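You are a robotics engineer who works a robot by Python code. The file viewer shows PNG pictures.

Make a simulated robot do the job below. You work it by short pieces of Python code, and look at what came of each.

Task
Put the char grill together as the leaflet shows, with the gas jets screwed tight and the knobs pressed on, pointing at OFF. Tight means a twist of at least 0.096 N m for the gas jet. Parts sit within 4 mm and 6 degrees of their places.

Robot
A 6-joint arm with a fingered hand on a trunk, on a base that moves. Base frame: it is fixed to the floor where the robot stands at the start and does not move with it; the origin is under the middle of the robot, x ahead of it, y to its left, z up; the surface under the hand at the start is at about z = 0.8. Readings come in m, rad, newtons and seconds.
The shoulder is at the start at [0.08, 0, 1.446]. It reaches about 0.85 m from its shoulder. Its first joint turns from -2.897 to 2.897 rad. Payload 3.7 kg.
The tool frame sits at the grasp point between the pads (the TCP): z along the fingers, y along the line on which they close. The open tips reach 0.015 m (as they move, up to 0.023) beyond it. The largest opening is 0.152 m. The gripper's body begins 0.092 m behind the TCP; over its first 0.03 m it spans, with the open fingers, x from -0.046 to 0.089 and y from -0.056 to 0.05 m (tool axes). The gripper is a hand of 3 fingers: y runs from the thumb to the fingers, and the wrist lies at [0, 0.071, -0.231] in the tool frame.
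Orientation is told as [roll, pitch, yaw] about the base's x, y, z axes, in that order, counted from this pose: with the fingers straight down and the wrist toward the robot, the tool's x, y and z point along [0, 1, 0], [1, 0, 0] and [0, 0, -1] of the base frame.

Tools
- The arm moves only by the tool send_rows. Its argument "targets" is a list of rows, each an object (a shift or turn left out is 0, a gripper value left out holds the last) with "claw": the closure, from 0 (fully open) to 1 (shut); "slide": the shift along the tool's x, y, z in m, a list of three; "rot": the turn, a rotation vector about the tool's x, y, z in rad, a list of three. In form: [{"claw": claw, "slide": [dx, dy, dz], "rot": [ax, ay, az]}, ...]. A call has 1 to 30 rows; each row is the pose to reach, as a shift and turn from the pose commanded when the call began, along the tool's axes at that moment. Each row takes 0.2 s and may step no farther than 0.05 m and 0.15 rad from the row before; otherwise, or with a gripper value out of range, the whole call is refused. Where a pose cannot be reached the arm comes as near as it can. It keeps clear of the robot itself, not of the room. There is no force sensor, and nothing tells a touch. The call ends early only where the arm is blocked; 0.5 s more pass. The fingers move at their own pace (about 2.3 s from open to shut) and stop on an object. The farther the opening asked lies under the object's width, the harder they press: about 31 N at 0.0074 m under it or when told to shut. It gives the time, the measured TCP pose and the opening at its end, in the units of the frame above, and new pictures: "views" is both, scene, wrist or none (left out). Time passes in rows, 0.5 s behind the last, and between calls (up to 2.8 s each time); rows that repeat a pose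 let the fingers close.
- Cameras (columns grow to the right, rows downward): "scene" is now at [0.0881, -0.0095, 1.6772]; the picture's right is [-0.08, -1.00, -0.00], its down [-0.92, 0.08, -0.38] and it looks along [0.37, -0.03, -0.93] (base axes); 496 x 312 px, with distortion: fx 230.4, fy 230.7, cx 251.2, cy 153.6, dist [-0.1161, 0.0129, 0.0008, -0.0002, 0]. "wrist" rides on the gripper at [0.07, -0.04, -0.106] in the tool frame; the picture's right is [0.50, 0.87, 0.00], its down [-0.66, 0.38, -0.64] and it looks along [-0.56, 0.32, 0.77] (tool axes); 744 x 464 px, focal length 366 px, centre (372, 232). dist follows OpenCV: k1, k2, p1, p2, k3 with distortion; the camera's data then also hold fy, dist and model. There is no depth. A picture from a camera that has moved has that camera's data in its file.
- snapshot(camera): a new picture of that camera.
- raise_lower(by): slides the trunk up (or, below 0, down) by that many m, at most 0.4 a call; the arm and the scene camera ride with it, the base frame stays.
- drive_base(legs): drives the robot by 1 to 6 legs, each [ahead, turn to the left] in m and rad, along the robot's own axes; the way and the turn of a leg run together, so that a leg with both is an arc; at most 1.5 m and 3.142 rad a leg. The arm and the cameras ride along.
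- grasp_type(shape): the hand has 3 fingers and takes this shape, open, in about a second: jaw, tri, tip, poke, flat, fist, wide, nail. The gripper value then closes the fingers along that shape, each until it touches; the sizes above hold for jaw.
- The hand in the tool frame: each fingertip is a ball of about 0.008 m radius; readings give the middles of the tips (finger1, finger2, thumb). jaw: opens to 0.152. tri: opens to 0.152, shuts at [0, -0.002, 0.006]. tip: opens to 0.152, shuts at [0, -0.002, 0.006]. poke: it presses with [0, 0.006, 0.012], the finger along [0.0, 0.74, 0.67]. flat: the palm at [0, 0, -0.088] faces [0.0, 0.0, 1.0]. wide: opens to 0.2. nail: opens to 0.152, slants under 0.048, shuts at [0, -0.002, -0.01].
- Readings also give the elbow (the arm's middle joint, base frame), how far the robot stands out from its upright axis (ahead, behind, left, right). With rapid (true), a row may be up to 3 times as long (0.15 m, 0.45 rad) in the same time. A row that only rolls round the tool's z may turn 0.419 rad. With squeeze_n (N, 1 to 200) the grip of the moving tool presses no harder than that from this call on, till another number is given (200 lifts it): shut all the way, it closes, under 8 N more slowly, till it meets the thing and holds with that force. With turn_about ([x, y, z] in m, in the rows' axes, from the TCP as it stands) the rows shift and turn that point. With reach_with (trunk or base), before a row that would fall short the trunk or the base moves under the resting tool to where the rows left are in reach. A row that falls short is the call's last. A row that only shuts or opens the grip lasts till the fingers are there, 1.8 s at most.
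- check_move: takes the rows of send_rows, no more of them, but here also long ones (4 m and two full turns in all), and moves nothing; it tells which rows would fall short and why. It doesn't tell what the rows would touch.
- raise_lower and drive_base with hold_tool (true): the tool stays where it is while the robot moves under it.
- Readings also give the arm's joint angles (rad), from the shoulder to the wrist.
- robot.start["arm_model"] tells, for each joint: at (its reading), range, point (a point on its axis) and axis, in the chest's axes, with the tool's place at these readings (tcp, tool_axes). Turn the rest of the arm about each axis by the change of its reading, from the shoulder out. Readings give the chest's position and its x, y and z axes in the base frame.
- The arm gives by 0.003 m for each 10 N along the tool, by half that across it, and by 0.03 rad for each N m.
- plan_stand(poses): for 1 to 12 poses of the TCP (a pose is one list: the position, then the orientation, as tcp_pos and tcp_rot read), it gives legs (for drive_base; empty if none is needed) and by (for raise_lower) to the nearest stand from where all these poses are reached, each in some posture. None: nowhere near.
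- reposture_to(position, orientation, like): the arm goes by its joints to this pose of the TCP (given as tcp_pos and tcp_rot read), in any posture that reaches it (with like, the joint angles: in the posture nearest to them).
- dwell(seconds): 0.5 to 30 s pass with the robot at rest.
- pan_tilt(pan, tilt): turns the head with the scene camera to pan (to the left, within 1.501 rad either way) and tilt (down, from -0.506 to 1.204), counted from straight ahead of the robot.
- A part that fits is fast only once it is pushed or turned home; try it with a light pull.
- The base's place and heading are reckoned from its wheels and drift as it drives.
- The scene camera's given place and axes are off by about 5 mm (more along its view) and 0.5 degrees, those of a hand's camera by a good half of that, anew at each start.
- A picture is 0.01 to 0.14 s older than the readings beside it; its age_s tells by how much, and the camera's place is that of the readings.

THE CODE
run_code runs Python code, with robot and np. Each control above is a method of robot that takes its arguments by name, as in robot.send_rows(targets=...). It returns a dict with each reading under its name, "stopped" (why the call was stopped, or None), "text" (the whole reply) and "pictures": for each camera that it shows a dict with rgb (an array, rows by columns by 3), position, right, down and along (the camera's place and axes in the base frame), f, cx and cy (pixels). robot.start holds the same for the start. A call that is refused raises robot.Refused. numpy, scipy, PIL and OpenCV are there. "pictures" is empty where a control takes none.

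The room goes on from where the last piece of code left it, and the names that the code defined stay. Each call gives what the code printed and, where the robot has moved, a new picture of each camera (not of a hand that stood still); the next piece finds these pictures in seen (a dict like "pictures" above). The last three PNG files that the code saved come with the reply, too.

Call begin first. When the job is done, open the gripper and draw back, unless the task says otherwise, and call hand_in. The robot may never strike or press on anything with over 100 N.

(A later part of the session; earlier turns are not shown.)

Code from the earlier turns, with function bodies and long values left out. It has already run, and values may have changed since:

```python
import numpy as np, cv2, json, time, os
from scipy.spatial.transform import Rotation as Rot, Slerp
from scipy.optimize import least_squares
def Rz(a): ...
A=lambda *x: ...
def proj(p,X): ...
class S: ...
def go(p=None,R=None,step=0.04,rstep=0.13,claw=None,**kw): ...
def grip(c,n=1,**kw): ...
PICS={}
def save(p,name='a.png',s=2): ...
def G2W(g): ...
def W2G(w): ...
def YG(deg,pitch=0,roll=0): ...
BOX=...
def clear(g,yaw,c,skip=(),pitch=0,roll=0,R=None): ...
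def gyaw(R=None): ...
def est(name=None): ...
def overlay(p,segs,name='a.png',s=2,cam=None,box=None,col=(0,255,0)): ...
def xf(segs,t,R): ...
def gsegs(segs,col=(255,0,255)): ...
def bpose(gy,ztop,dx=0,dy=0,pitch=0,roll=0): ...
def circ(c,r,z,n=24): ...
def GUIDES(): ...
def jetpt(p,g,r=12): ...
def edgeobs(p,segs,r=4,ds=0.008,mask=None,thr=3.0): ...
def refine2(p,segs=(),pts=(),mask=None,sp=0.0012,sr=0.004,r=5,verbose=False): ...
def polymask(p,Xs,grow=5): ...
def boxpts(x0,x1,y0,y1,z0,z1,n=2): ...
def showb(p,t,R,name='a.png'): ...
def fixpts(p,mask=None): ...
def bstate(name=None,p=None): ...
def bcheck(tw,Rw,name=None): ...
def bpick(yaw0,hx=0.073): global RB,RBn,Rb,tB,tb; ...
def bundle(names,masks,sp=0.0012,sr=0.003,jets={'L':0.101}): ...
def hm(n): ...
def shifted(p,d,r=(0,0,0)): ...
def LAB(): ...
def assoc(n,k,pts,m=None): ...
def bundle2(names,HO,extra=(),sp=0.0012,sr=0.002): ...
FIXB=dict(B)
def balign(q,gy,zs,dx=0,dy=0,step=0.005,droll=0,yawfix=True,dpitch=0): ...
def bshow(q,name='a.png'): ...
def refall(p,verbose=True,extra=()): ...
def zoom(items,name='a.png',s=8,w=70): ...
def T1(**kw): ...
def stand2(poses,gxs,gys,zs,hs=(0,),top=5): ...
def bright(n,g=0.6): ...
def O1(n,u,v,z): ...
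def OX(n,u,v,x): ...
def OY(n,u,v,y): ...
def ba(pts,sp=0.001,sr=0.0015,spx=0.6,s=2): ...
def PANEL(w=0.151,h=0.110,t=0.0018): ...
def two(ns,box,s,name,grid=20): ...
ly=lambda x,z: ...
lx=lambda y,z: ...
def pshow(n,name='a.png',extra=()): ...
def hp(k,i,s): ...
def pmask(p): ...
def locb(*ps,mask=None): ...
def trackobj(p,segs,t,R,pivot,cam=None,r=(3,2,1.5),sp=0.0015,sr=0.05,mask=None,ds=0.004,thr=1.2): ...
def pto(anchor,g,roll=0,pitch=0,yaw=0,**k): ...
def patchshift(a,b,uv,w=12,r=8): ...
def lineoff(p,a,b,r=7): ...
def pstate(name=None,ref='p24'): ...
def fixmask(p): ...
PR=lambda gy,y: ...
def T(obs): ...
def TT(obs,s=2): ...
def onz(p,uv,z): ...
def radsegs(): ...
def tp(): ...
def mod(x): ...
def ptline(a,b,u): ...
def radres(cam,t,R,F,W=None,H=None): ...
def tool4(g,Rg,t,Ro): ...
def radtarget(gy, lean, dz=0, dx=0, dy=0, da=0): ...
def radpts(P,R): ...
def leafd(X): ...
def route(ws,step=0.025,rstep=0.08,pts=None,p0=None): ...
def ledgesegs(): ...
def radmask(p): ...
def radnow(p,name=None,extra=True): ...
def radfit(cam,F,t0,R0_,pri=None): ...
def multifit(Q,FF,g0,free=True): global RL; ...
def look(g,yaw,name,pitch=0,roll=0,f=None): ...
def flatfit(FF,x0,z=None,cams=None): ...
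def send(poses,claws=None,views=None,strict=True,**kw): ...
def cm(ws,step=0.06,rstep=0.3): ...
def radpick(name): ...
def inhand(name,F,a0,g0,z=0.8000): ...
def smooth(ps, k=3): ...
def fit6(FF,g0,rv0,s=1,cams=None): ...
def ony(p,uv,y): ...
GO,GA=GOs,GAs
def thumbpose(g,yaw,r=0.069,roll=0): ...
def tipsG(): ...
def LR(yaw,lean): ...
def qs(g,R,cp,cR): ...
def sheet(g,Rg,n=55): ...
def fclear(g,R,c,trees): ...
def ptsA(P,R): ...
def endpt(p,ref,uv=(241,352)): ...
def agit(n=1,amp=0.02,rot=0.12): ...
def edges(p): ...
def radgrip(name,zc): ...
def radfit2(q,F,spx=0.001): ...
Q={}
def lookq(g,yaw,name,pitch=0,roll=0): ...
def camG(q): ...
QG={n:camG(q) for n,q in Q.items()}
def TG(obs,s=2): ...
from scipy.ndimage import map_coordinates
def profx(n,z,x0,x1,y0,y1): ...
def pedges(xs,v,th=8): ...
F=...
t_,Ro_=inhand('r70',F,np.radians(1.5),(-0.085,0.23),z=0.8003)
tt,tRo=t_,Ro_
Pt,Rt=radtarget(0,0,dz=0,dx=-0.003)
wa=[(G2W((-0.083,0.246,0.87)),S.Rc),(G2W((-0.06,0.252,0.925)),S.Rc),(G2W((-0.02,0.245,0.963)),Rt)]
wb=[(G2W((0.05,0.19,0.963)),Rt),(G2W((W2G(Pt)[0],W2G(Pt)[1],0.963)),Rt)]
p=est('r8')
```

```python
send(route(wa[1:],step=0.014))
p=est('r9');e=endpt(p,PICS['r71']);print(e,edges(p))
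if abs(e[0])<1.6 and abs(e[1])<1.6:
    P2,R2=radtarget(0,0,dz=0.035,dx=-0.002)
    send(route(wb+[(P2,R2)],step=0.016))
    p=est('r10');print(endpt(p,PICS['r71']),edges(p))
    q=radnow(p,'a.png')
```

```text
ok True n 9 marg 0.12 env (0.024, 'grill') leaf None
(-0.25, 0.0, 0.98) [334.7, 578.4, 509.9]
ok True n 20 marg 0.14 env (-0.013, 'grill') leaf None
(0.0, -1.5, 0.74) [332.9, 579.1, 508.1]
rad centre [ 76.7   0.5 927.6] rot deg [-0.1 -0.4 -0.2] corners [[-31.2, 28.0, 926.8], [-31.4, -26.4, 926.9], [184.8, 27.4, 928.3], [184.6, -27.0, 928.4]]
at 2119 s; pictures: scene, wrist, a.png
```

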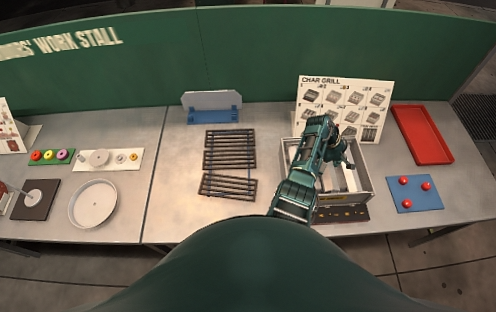

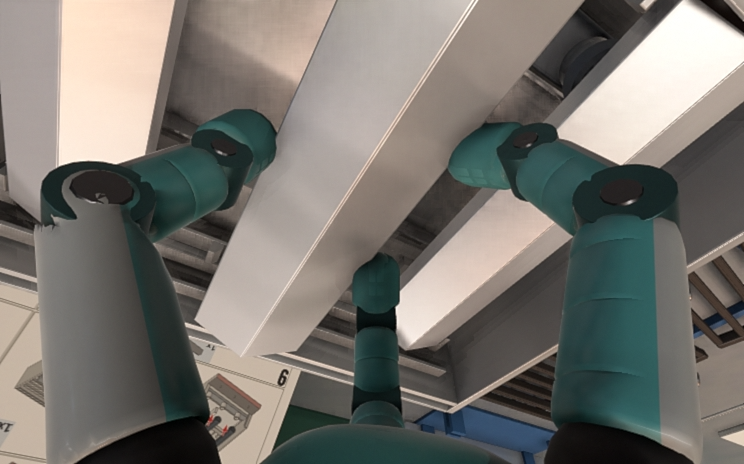

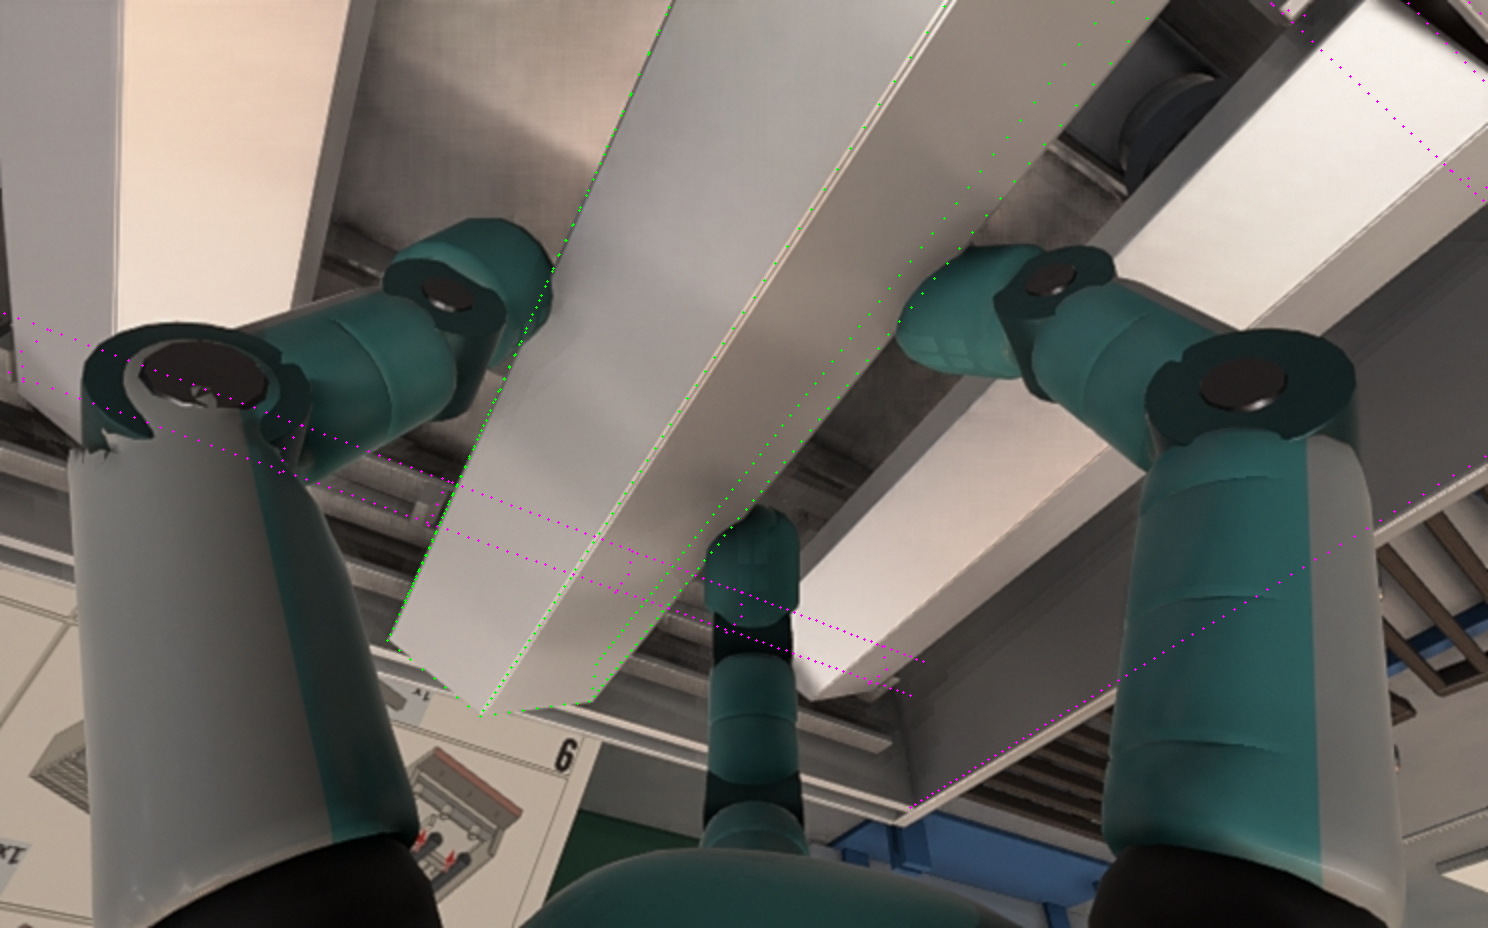

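```python
p10=PICS['r10']
for dz in(0.017,0.007):
    P2,R2=radtarget(0,0,dz=dz,dx=-0.0025,dy=-0.0004)
    go(P2,R2,step=0.005)
    p=est('r11');e=endpt(p,p10);print(dz,e,edges(p),tp())
    q=radnow(p,'a.png')
    if abs(e[1])>2.2: break
```

```text
0.017 (-0.5, 1.0, 0.68) [332.2, 579.6, 508.2] ([[32.2, 18.6, 4.9], [-30.7, 18.6, 4.6], [-0.7, -48.6, 6.3]], 71.1)
rad centre [ 77.3   0.1 907.7] rot deg [-0.2 -0.4 -0.2] corners [[-30.7, 27.6, 906.9], [-30.8, -26.8, 907.1], [185.3, 27.0, 908.4], [185.2, -27.4, 908.6]]
0.007 (0.0, 0.0, 0.65) [332.2, 579.9, 511.1] ([[33.1, 18.9, 5.0], [-31.7, 18.1, 5.3], [-0.7, -48.6, 6.3]], 71.0)
rad centre [ 76.1   0.7 898. ] rot deg [-0.2 -0.3 -0.1] corners [[-31.8, 28.1, 897.4], [-31.9, -26.3, 897.6], [184.2, 27.6, 898.5], [184.0, -26.8, 898.6]]
at 2122 s; pictures: scene, wrist, a.png
```

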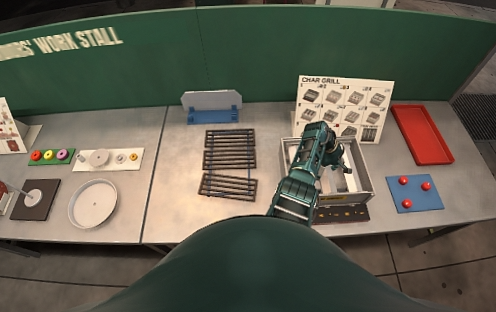

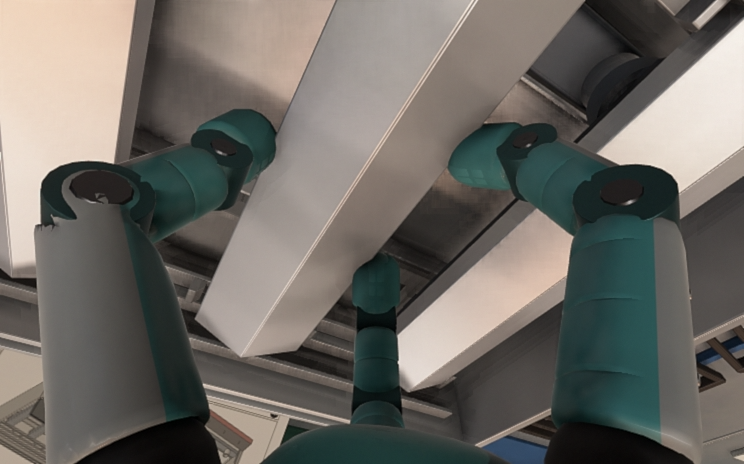

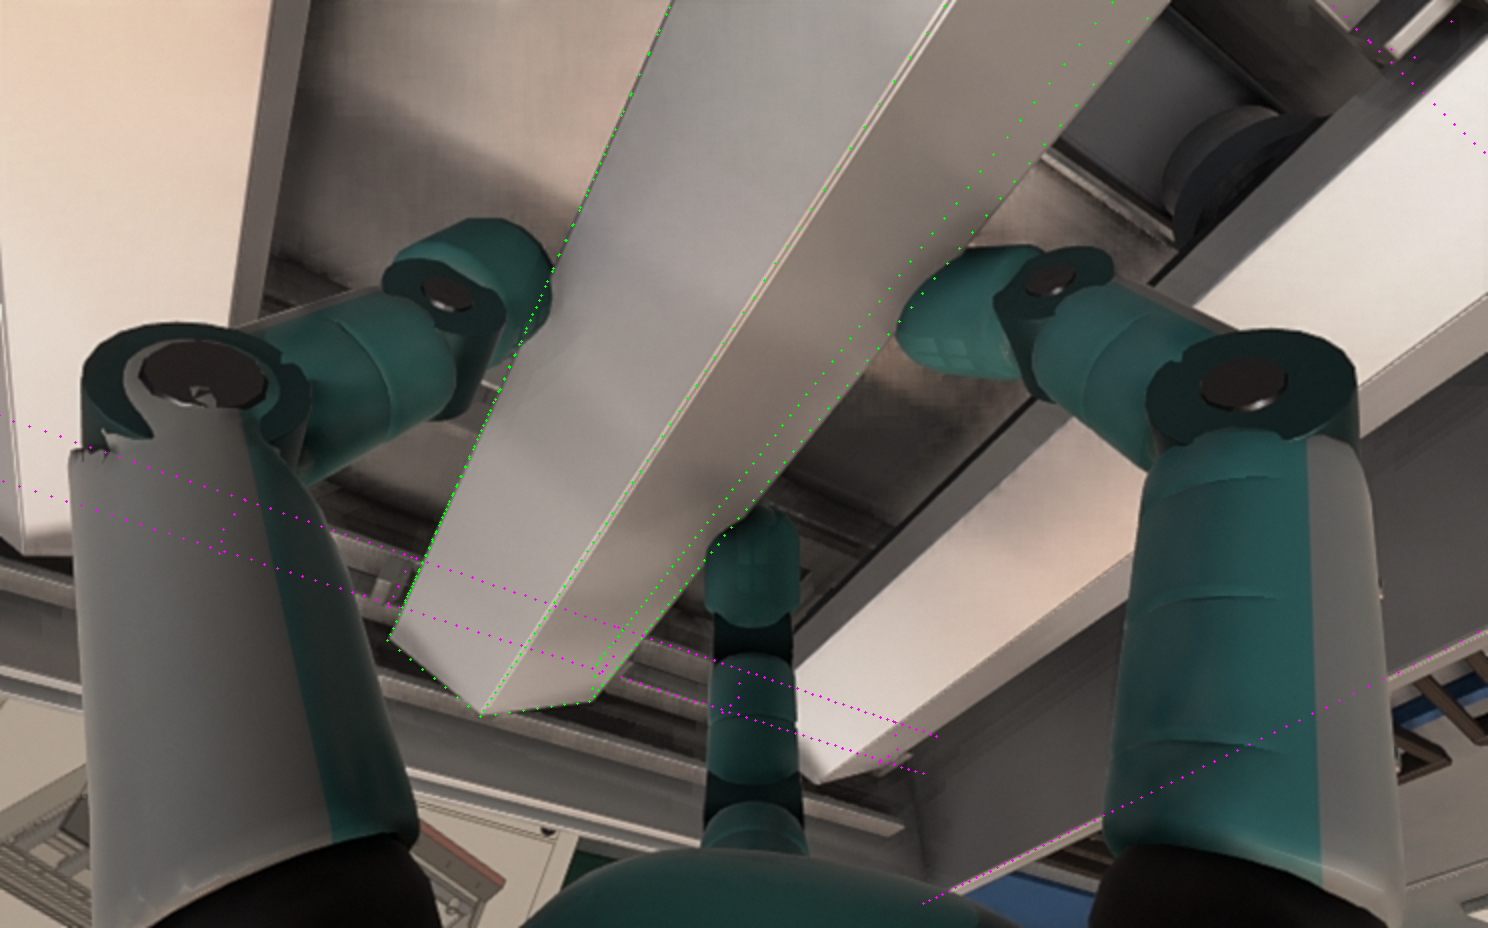

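```python
for dz in(0.002,-0.001):
    P2,R2=radtarget(0,0,dz=dz,dx=-0.002,dy=-0.0004)
    go(P2,R2,step=0.003)
    p=est('r12');e=endpt(p,p10);print(dz,e,edges(p),tp())
    q=radnow(p,'a.png')
    if abs(e[1])>2.6: break
```

```text
0.002 (1.25, -5.0, 0.62) [332.1, 585.8, 514.2] ([[32.9, 18.1, 3.8], [-31.0, 17.7, 4.8], [-0.7, -48.6, 6.3]], 71.1)
rad centre [ 75.7   0.  894.4] rot deg [-0.3 -0.1 -0.1] corners [[-32.2, 27.5, 894.1], [-32.4, -26.9, 894.4], [183.8, 27.0, 894.4], [183.6, -27.4, 894.7]]
at 2123 s; pictures: scene, wrist, a.png
```

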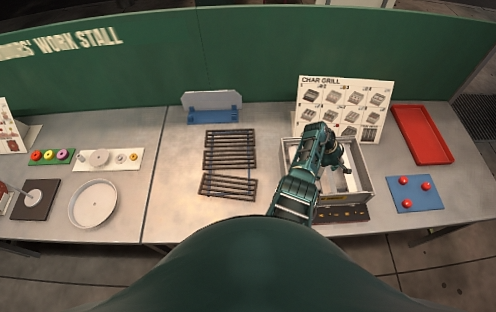

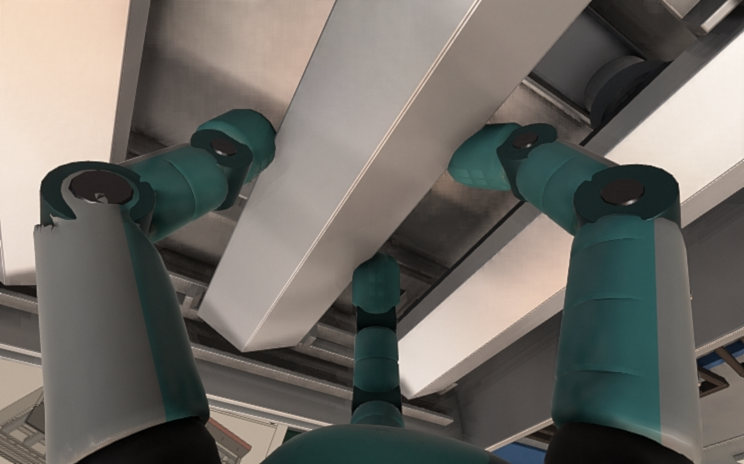

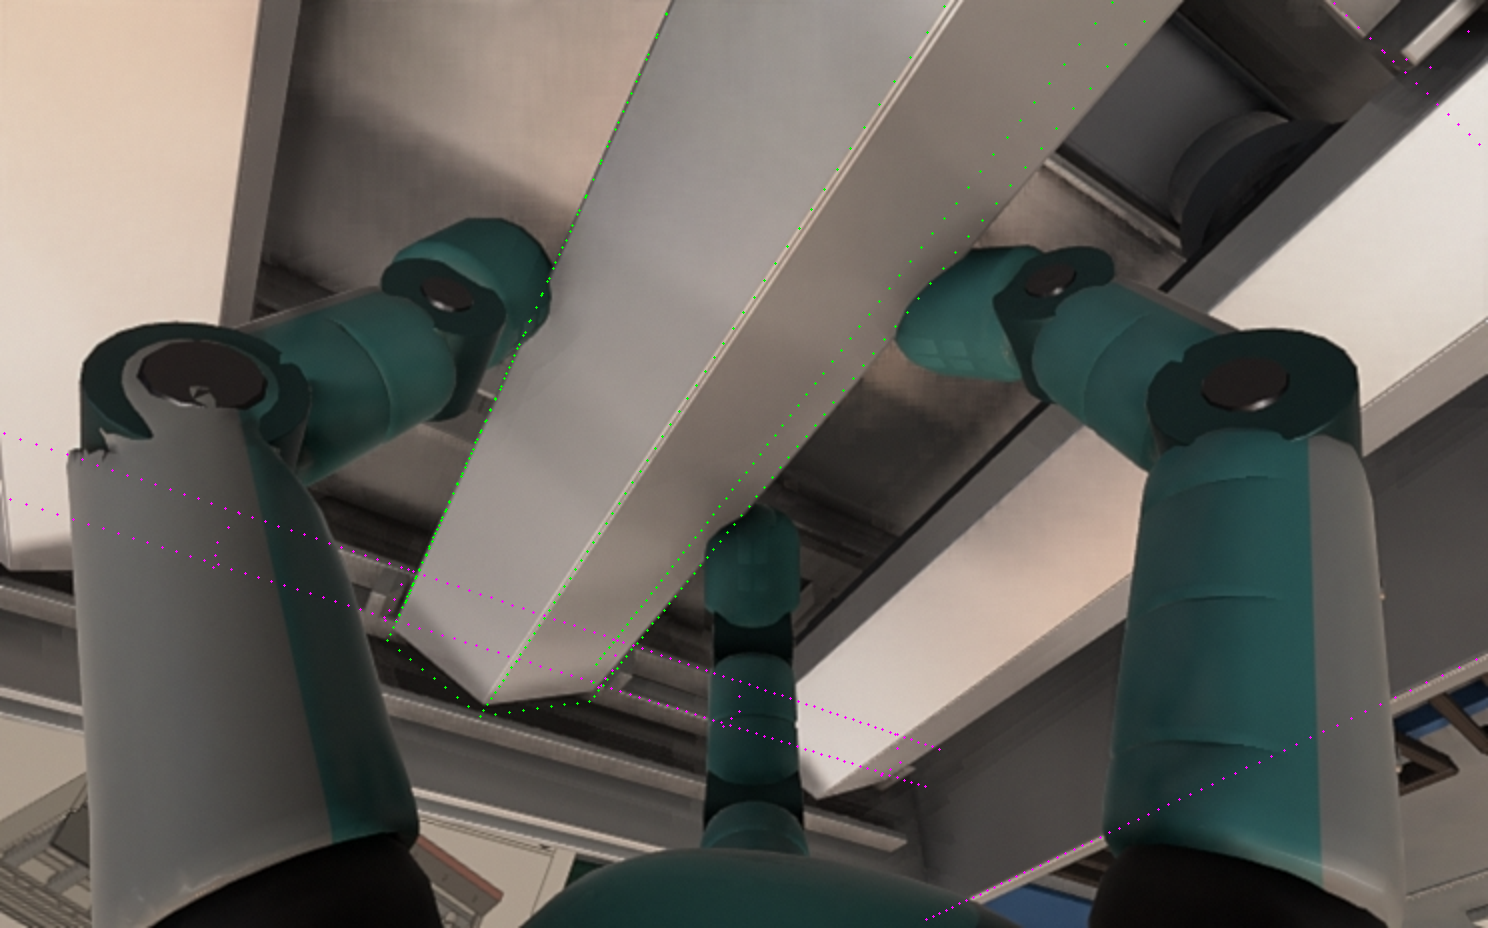

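```python
P2,R2=radtarget(0,0,dz=0.002,dx=0.0006,dy=-0.0002)
go(P2,R2,step=0.002)
p=est('r13');e=endpt(p,p10);print(e,edges(p),tp())
q=radnow(p,'a.png')
P2,R2=radtarget(0,0,dz=-0.001,dx=0.0003,dy=-0.0002)
go(P2,R2,step=0.002)
p=est('r14');e=endpt(p,p10);print(e,edges(p),tp())
q=radnow(p,'b.png')
```

```text
(4.25, -8.0, 0.6) [332.2, 579.8, 510.1] ([[31.3, 19.1, 5.2], [-31.0, 17.7, 4.8], [-0.7, -48.6, 6.3]], 70.9)
rad centre [ 79.8  -0.6 893.9] rot deg [-0.2 -0.3 -0.1] corners [[-28.2, 26.8, 893.2], [-28.3, -27.6, 893.3], [187.8, 26.5, 894.4], [187.7, -27.9, 894.5]]
(-0.25, -1.0, 0.6) [332.1, 579.2, 510.1] ([[31.3, 19.1, 5.2], [-31.0, 17.7, 4.8], [0.1, -49.1, 5.6]], 70.8)
rad centre [ 78.9  -1.1 890.7] rot deg [-0.2 -0.4 -0.1] corners [[-29.1, 26.2, 889.8], [-29.2, -28.2, 890.0], [186.9, 25.9, 891.3], [186.8, -28.5, 891.5]]
at 2124 s; pictures: scene, wrist, a.png, b.png
```

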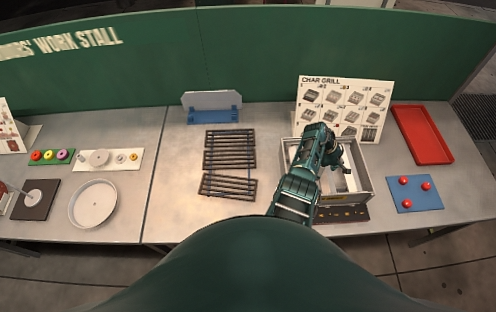

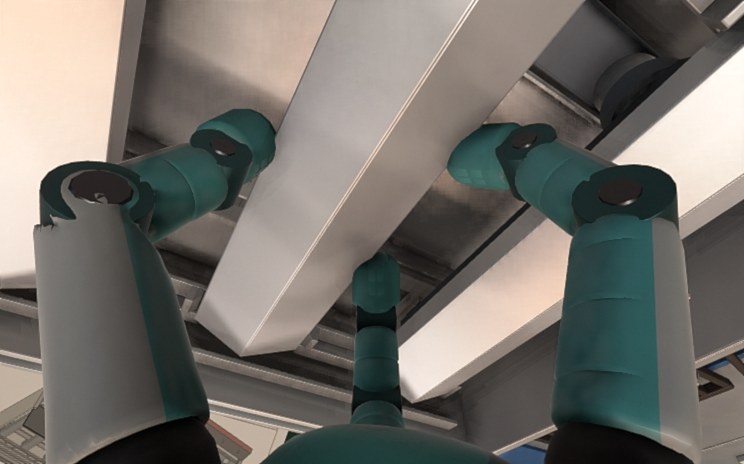

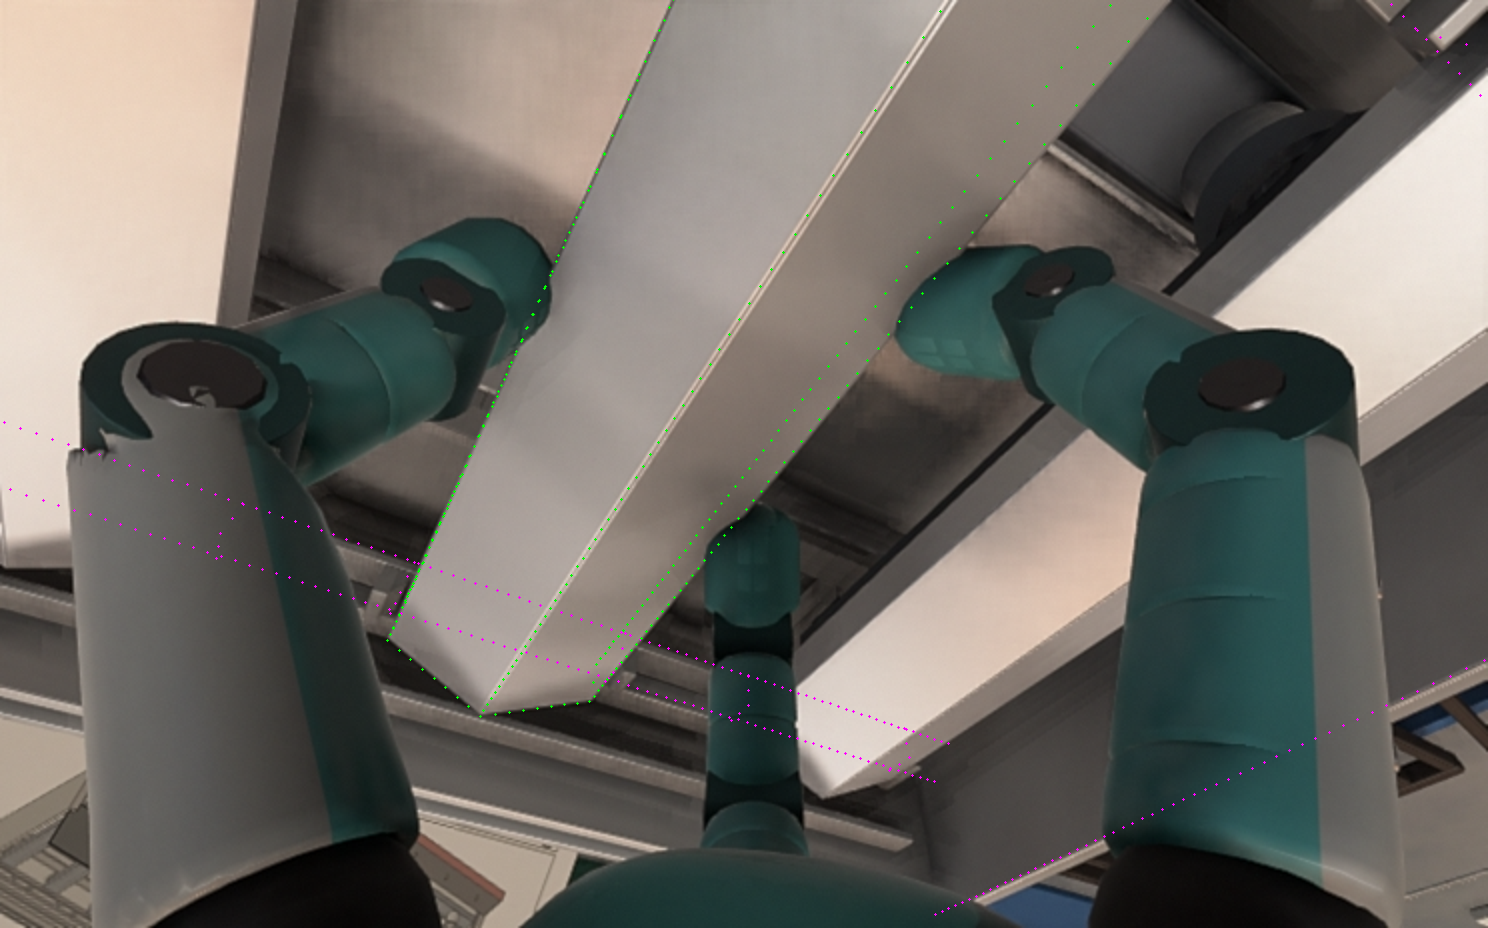

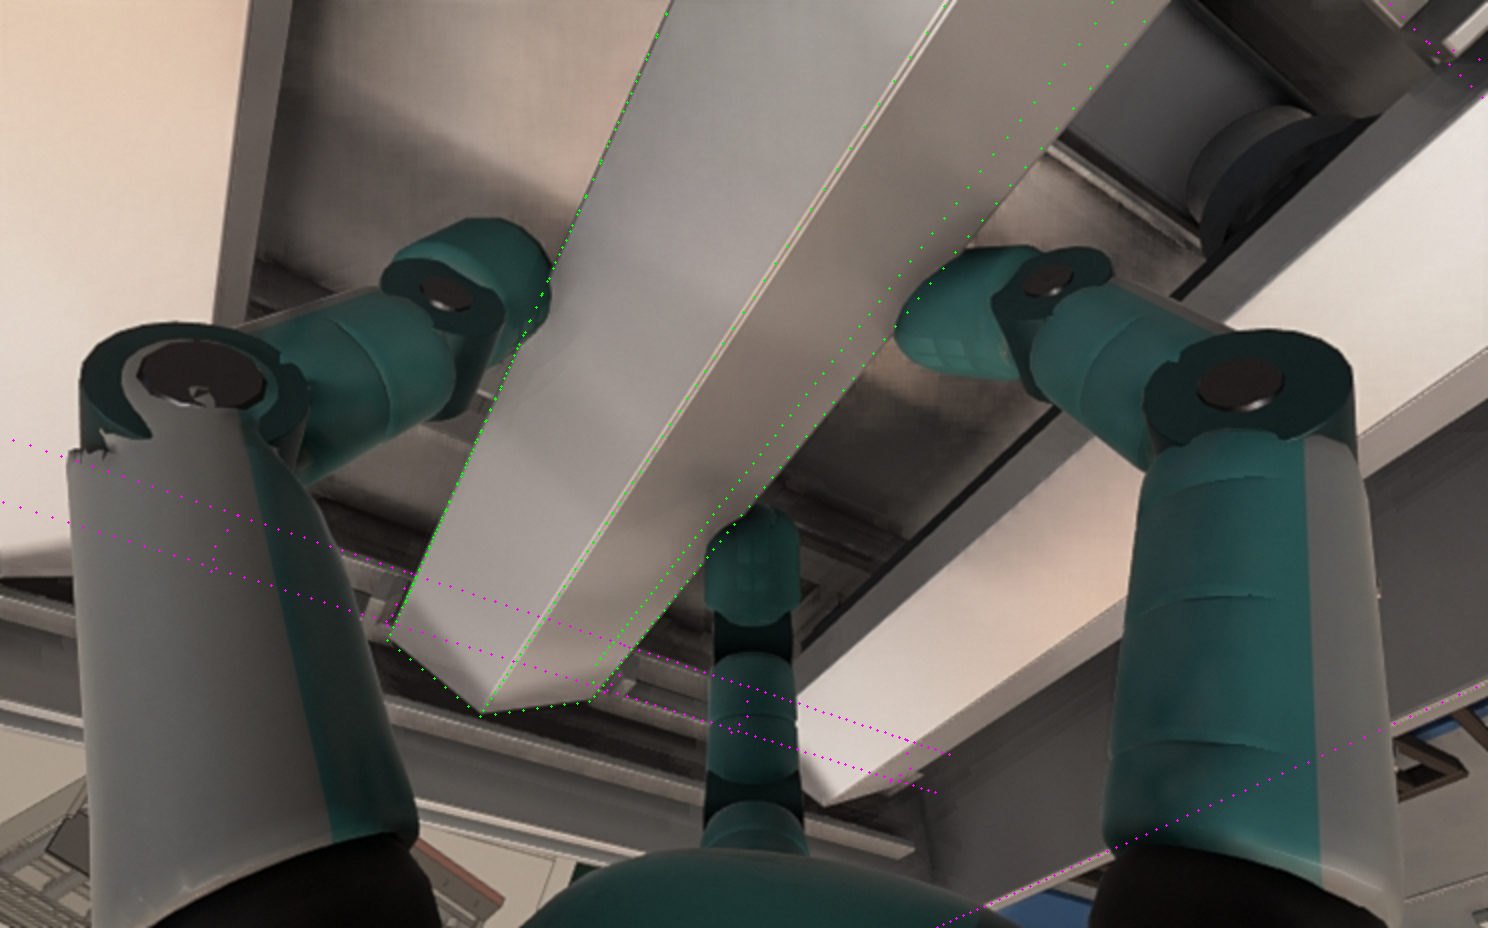

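```python
P2,R2=radtarget(0,0,dz=-0.002,dx=0.0,dy=0.0003)
go(P2,R2,step=0.002)
print([clear(W2G(S.pc),90,c) for c in(0.44,0.4)])
grip(0.44,n=3,squeeze_n=200)
p=est('r15');print(tp(),edges(p))
go(S.pc+A(0,0,0.03),step=0.006)
go(S.pc+A(0,0,0.05),step=0.02)
grip(0.1,n=2)
p=est('r16')
overlay(p,gsegs(ledgesegs())+sum([xf(radsegs(),G2W((0.078,y,0.890)),Rz(GA)) for y in(-0.101,0,0.101)],[]),'a.png',2)
```

```text
[(np.float64(11.6), 'bM'), (np.float64(14.7), 'bM')]
([[43.9, 25.1, 6.5], [-45.3, 26.2, 5.4], [0.2, -51.4, 6.5]], 85.9) [329.2, 576.7, 507.9]
at 2130 s; pictures: scene, wrist, a.png
```

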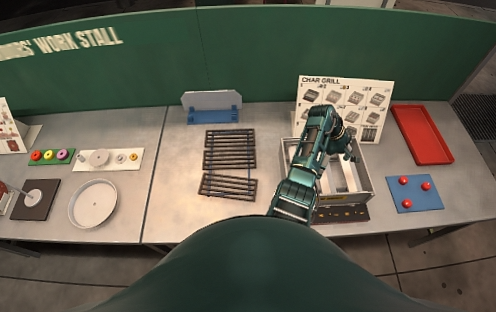

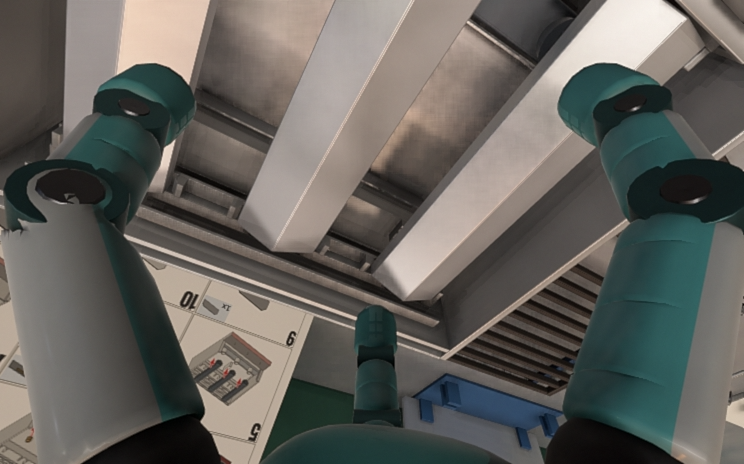

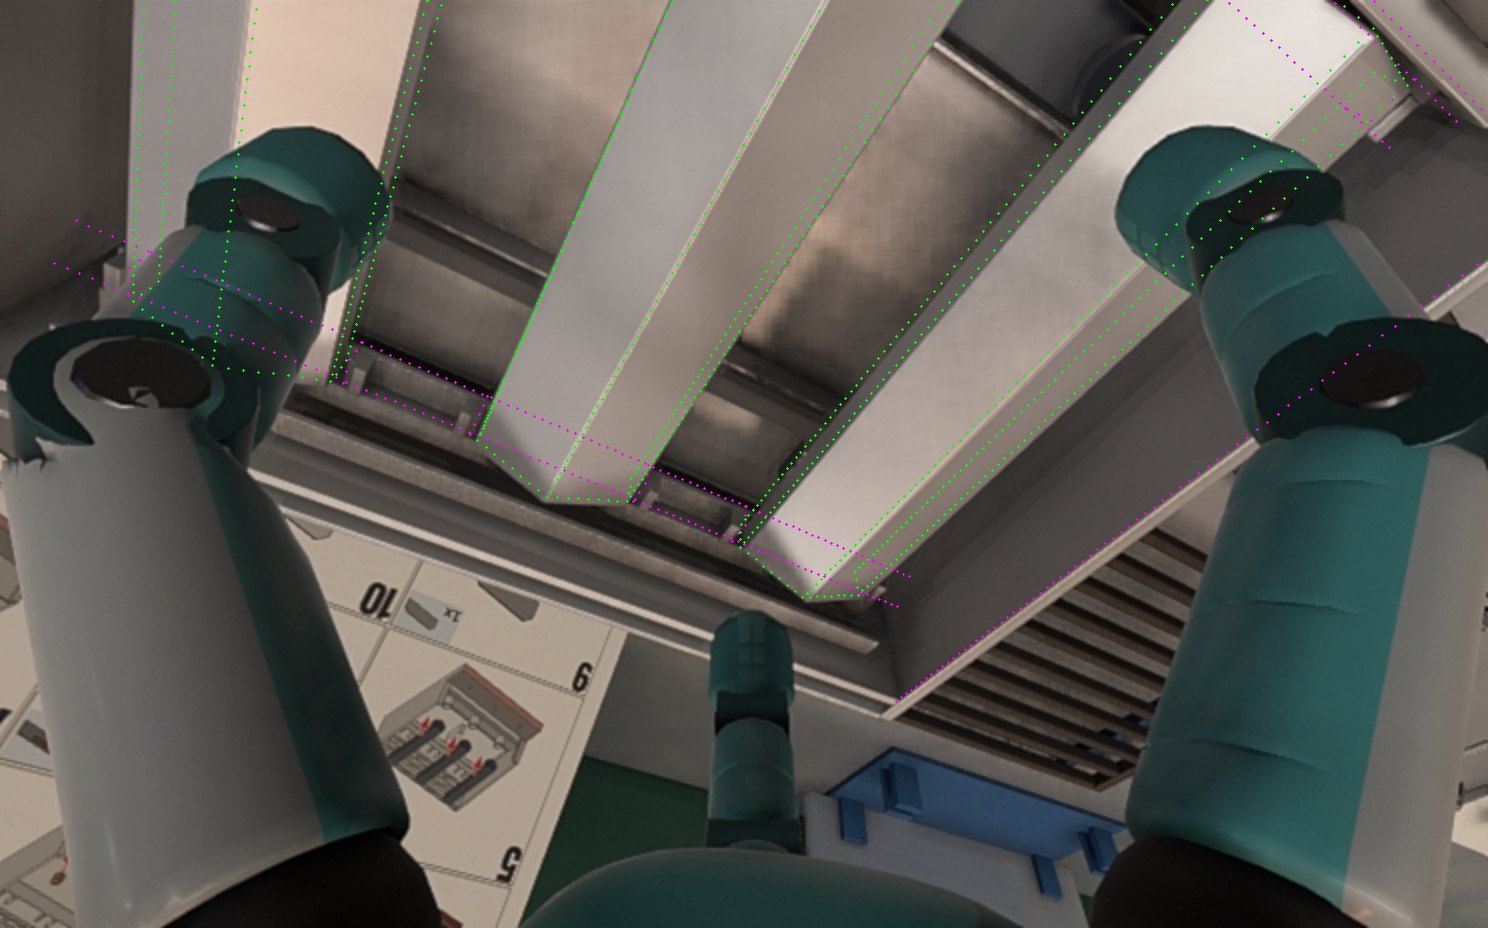

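```python
FIXB.clear()
BOX['radM']=([-0.03,-0.028,0.889],[0.187,0.028,0.905])
look((0.05,-0.04,0.99),125,'s1')
look((0.10,-0.09,0.99),120,'s2')
allr=lambda: sum([xf(radsegs(),G2W((0.078,y,0.890)),Rz(GA)) for y in(-0.101,0,0.101)],[])
overlay(PICS['s1'],gsegs(ledgesegs())+allr(),'a.png',2)
overlay(PICS['s2'],gsegs(ledgesegs())+allr(),'b.png',2)
```

```text
ok True n 5 marg 0.19 env (0.032, 'grill') leaf None
ok True n 2 marg 0.26 env (0.039, 'grill') leaf None
at 2133 s; pictures: scene, wrist, a.png, b.png
```

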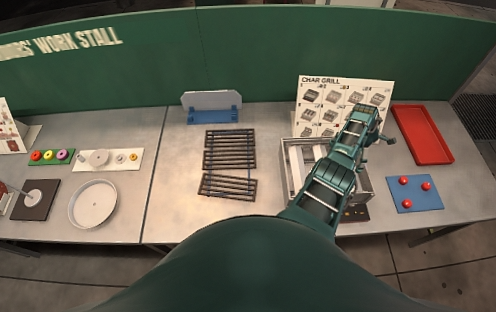

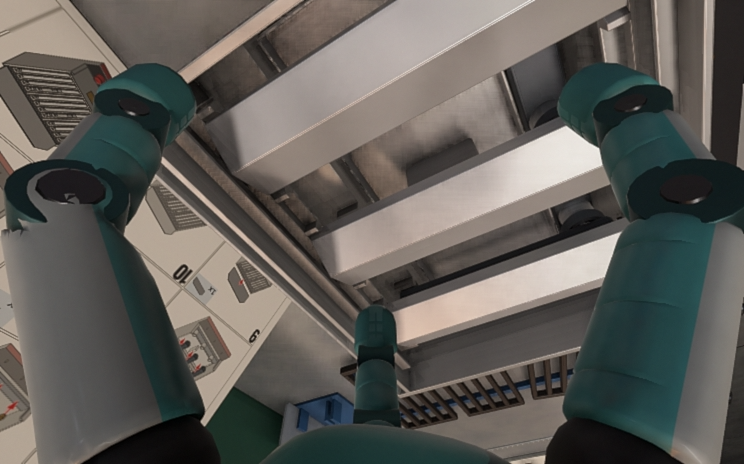

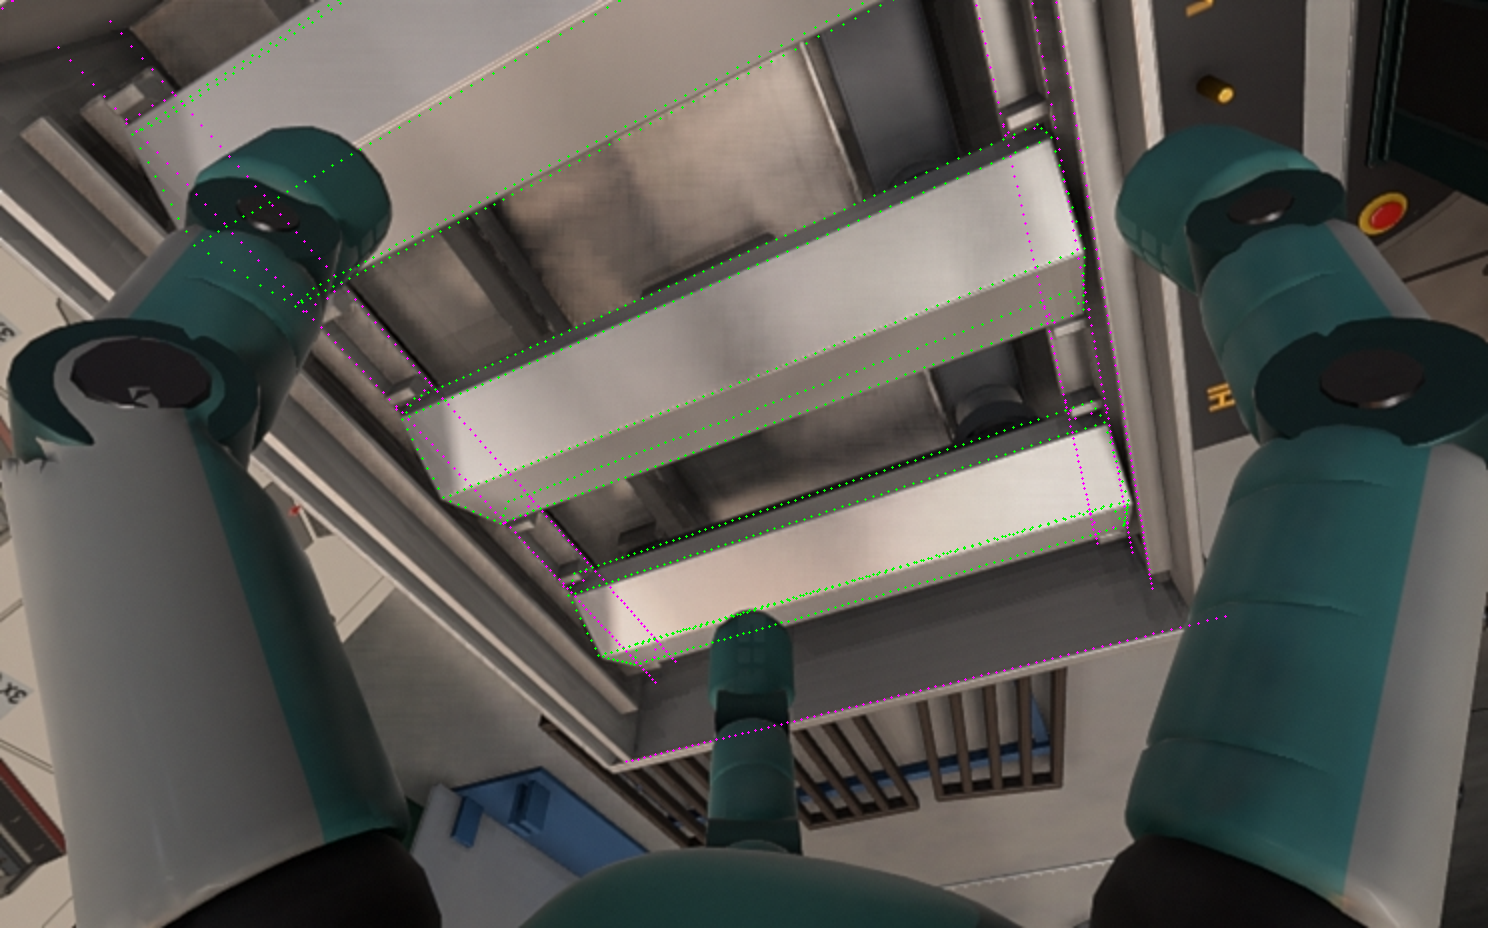

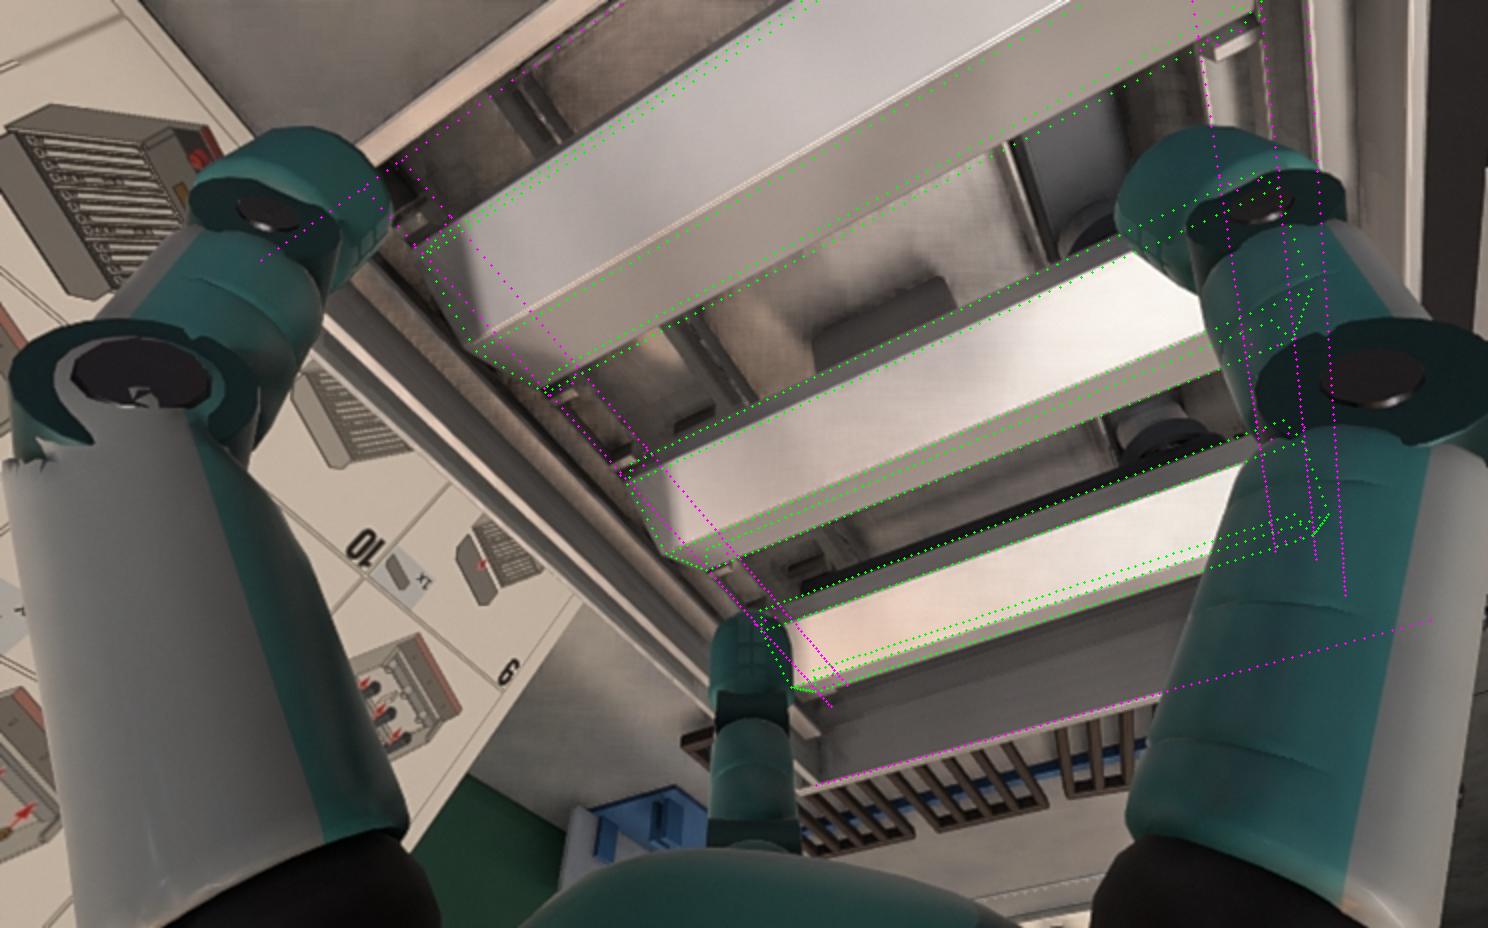

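```python
for n in('s1','s2','r16','r1','r3','z5'): QG[n]=camG(PICS[n])
def profy(n,z,y0,y1,x0,x1):
    p=QG[n];im=p['rgb'].astype(float).mean(2);ys=np.arange(y0,y1,0.0001);xs=np.linspace(x0,x1,30)
    X=np.array([[x,y,z] for y in ys for x in xs]);uv=proj(p,X)
    return ys,map_coordinates(im,[uv[:,1],uv[:,0]],order=1).reshape(len(ys),-1).mean(1)
pe=lambda *a,**k:[(float(x),d) for x,d in pedges(*a,**k)]
for n,(x0,x1) in {'g1':(0.12,0.19),'g2':(0.11,0.19),'h3':(0.06,0.16),'h4':(-0.02,0.08),'h5':(-0.03,0.02),'s1':(0.0,0.1),'s2':(0.08,0.18)}.items():
    print(n,(QG[n]['position']*1000).round(),pe(*profy(n,0.9345,0.14,0.17,x0,x1),th=10))
print('s2',pe(*profy('s2',0.9345,-0.175,-0.14,0.12,0.15),th=6))
zoom([('s2',(240,45))],'a.png',s=8,w=110)
```

```text
g1 [   3.  -29. 1101.] [(153.1, 55), (154.8, -14), (158.9, -53)]
g2 [  67.  -11. 1093.] [(152.4, 57), (154.0, -19), (158.1, -63)]
h3 [ 139.  -58. 1106.] [(152.6, 50), (154.2, -22), (158.3, -38)]
h4 [  25.  -45. 1099.] [(152.9, 53), (154.4, -29), (158.5, -24)]
h5 [ -48.  -45. 1099.] [(153.0, 38), (154.8, -18), (158.7, -20)]
s1 [  17. -112. 1102.] [(152.9, 31), (155.0, -14), (158.9, -20)]
s2 [  61. -161. 1102.] [(151.6, 23), (157.9, -22)]
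s2 [(-174.3, 6), (-173.7, 6), (-160.6, -17), (-159.8, 90), (-154.3, -128)]
at 2133 s; pictures: a.png
```

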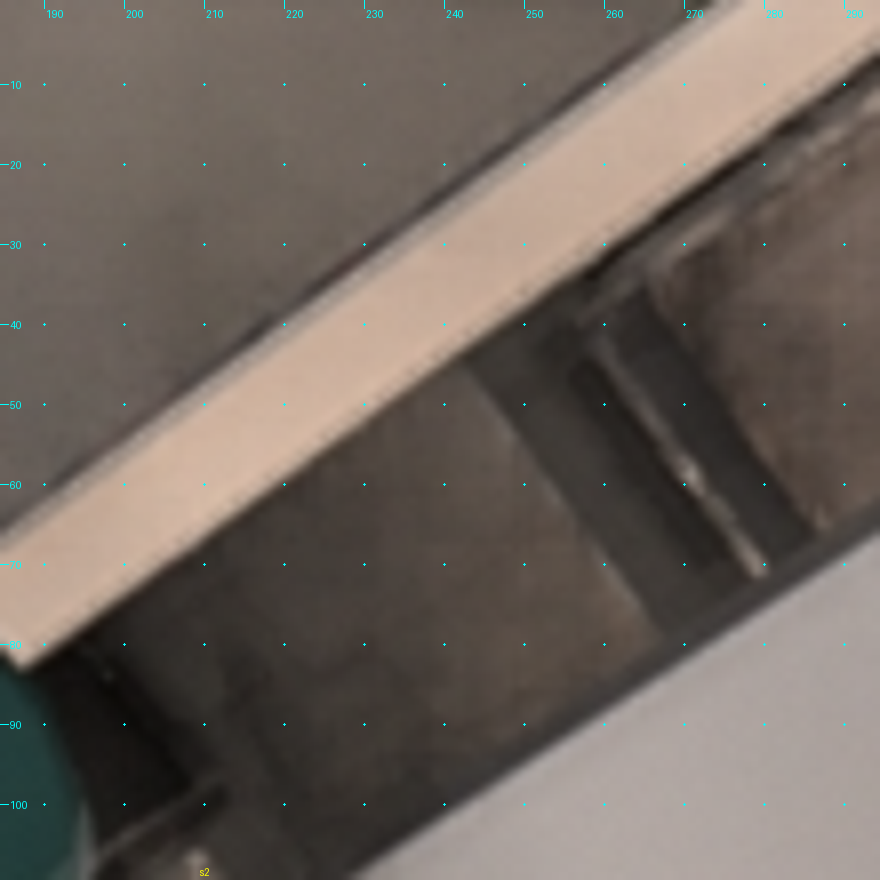

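```python
ZT=0.9345
STRIPS={'rear':(0,0.1986,0.0037,(-0.145,0.145)),'front':(0,-0.0425,0.0035,(-0.14,0.14)),'left':(1,0.1557,0.0057,(-0.04,0.195)),'right':(1,-0.1557,0.0057,(-0.04,0.195))}
def fmask(p,d=11):
    rgb=p['rgb'].astype(int)
    m=((rgb[...,1]>rgb[...,0]+6)).astype(np.uint8)
    # fixed regions of the grey finger backs
    m[190:,:215]|=1;m[190:,555:]|=1;m[420:,:]=1
    return cv2.dilate(m,np.ones((d,d)))>0
def rimobs(p,win=0.005,mask=None,names=None,thr=14):
    im=p['rgb'].astype(float).mean(2);m=fmask(p)
    if mask is not None: m=m|mask
    o=[]
    for k,(ax,c,w,(a0,a1)) in STRIPS.items():
        if names and k not in names: continue
        ds=np.arange(-win-w-0.002,win+w+0.002,0.0001);nw=int(round(w/0.0001));ns=14
        ker=np.r_[-np.ones(ns)/ns/2,np.zeros(4),np.ones(nw-4)/(nw-4),np.zeros(4),-np.ones(ns)/ns/2]
        kl=np.r_[-np.ones(ns)/ns,np.zeros(4),np.ones(nw-4)/(nw-4),np.zeros(4+ns)];kr=kl[::-1]
        for a in np.arange(a0,a1,0.01):
            X=np.zeros((len(ds),3,3));X[...,2]=ZT;X[...,ax]=(c+ds)[:,None];X[...,1-ax]=a+A(-0.002,0,0.002)[None]
            Xw=X.reshape(-1,3)@Rz(GA).T+GO
            if ((Xw-p['position'])@p['along']).min()<0.03: continue
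            uv=proj(p,Xw)
            if uv[:,0].min()<1 or uv[:,0].max()>742 or uv[:,1].min()<1 or uv[:,1].max()>462: continue
            if m[uv[:,1].astype(int),uv[:,0].astype(int)].any(): continue
            v=map_coordinates(im,[uv[:,1],uv[:,0]],order=1).reshape(len(ds),3).mean(1)
            sl=np.correlate(v,kl,'same');sr=np.correlate(v,kr,'same');sc=np.where(np.minimum(sl,sr)>3,(sl+sr)/2,0);sc[np.abs(ds)>win]=0
            i=np.argmax(sc)
            if sc[i]<thr or abs(ds[i])>win-0.0002: continue
            g=np.zeros(3);g[2]=ZT;g[ax]=c+ds[i];g[1-ax]=a
            o.append((k,ax,c,proj(p,G2W(g)),ds[i]))
    return o
def rimfit(ps,win=0.005,apply=False,mask=None,names=None,verbose=True):
    global GO,GA
    O=[]
    for p in ps:
        for k,ax,c,uv,d in rimobs(p,win,None if mask is None else mask(p),names): O.append((k,ax,c,G2W(onz(p,uv,ZT)),d))
    if verbose: print({k:(sum(o[0]==k for o in O),round(float(np.median([o[4] for o in O if o[0]==k]))*1000,1)) for k in set(o[0] for o in O)})
    c0=G2W((0.078,0,0))
    def f(x):
        R=Rz(-(GA+x[2]));r=[((R@(X-c0-A(x[0],x[1],0)))+A(0.078,0,0))[ax]-c for k,ax,c,X,d in O]
        return np.r_[np.array(r)/0.0005,x[:2]/0.01,x[2]/0.02]
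    s=least_squares(f,np.zeros(3),x_scale=0.001,loss='cauchy');x=s.x
    sh=Rz(-GA)@A(x[0],x[1],0)
    if verbose: print('grill shift mm',(sh[:2]*1000).round(1),'deg',np.degrees(x[2]).round(2),'mad',np.median(np.abs(s.fun[:-3])).round(2) if O else None)
    if apply:
        GA=GA+x[2];GO=c0+A(x[0],x[1],0)-Rz(GA)@A(0.078,0,0)
    return sh,x[2]
for n in('g1','g2','h3','h4','h5'): print(n,end=' Q ');rimfit([Q[n]])
for n in('g3','s1','s2','r16','r14'): print(n,end=' ');rimfit([PICS[n]])
```

```text
g1 Q {'left': (10, 0.2), 'rear': (12, 0.2)}
grill shift mm [0.2 0.3] deg -0.07 mad 0.11
g2 Q {'left': (1, -0.3), 'rear': (18, -0.2)}
grill shift mm [-0.2 -0.3] deg -0.01 mad 0.03
h3 Q {'left': (9, -0.4), 'rear': (18, -0.0)}
grill shift mm [-0.1 -0.5] deg -0.04 mad 0.07
h4 Q {'left': (16, -0.3), 'rear': (1, 0.1), 'front': (2, -0.3)}
grill shift mm [-0.2 -0.3] deg 0.08 mad 0.22
h5 Q {'left': (13, -0.1), 'front': (15, -0.0)}
grill shift mm [-0.1 -0.1] deg 0.04 mad 0.18
g3 {'left': (5, -0.9), 'rear': (14, 2.3)}
grill shift mm [ 2.3 -0.8] deg -0.03 mad 0.04
s1 {'left': (13, -0.4), 'rear': (12, 0.3), 'front': (2, -0.1)}
grill shift mm [ 0.1 -0.3] deg -0.12 mad 0.15
s2 {'right': (3, -1.3), 'left': (12, -1.2), 'rear': (12, 1.3), 'front': (4, 0.1)}
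grill shift mm [ 1.3 -1.2] deg -0.02 mad 0.14
r16 {'left': (8, 0.3), 'rear': (10, 2.0)}
grill shift mm [2.  0.3] deg -0.05 mad 0.07
r14 {}
grill shift mm [0. 0.] deg 0.0 mad None
at 2133 s; pictures: none, as the robot has not moved
```

```python
rimfit([PICS[n] for n in('s1','s2','r16','g3')]+[Q[n] for n in('g1','g2','h3','h4','h5')],apply=True)
look((0.08,0.20,0.99),115,'t0')
look((0.09,0.36,0.96),135,'t1')
look((0.19,0.40,0.96),150,'t2')
save(PICS['t1'],'a.png',2);save(PICS['t2'],'b.png',2)
```

```text
{'right': (3, -1.3), 'left': (87, -0.3), 'rear': (97, 0.2), 'front': (23, -0.0)}
grill shift mm [ 0.1 -0.3] deg -0.02 mad 0.54
ok True n 8 marg 0.39 env (0.039, 'grill') leaf None
ok True n 5 marg 0.45 env (0.034, 'grill') leaf None
ok True n 3 marg 0.63 env (0.117, 'left') leaf None
at 2137 s; pictures: scene, wrist, a.png, b.png
```

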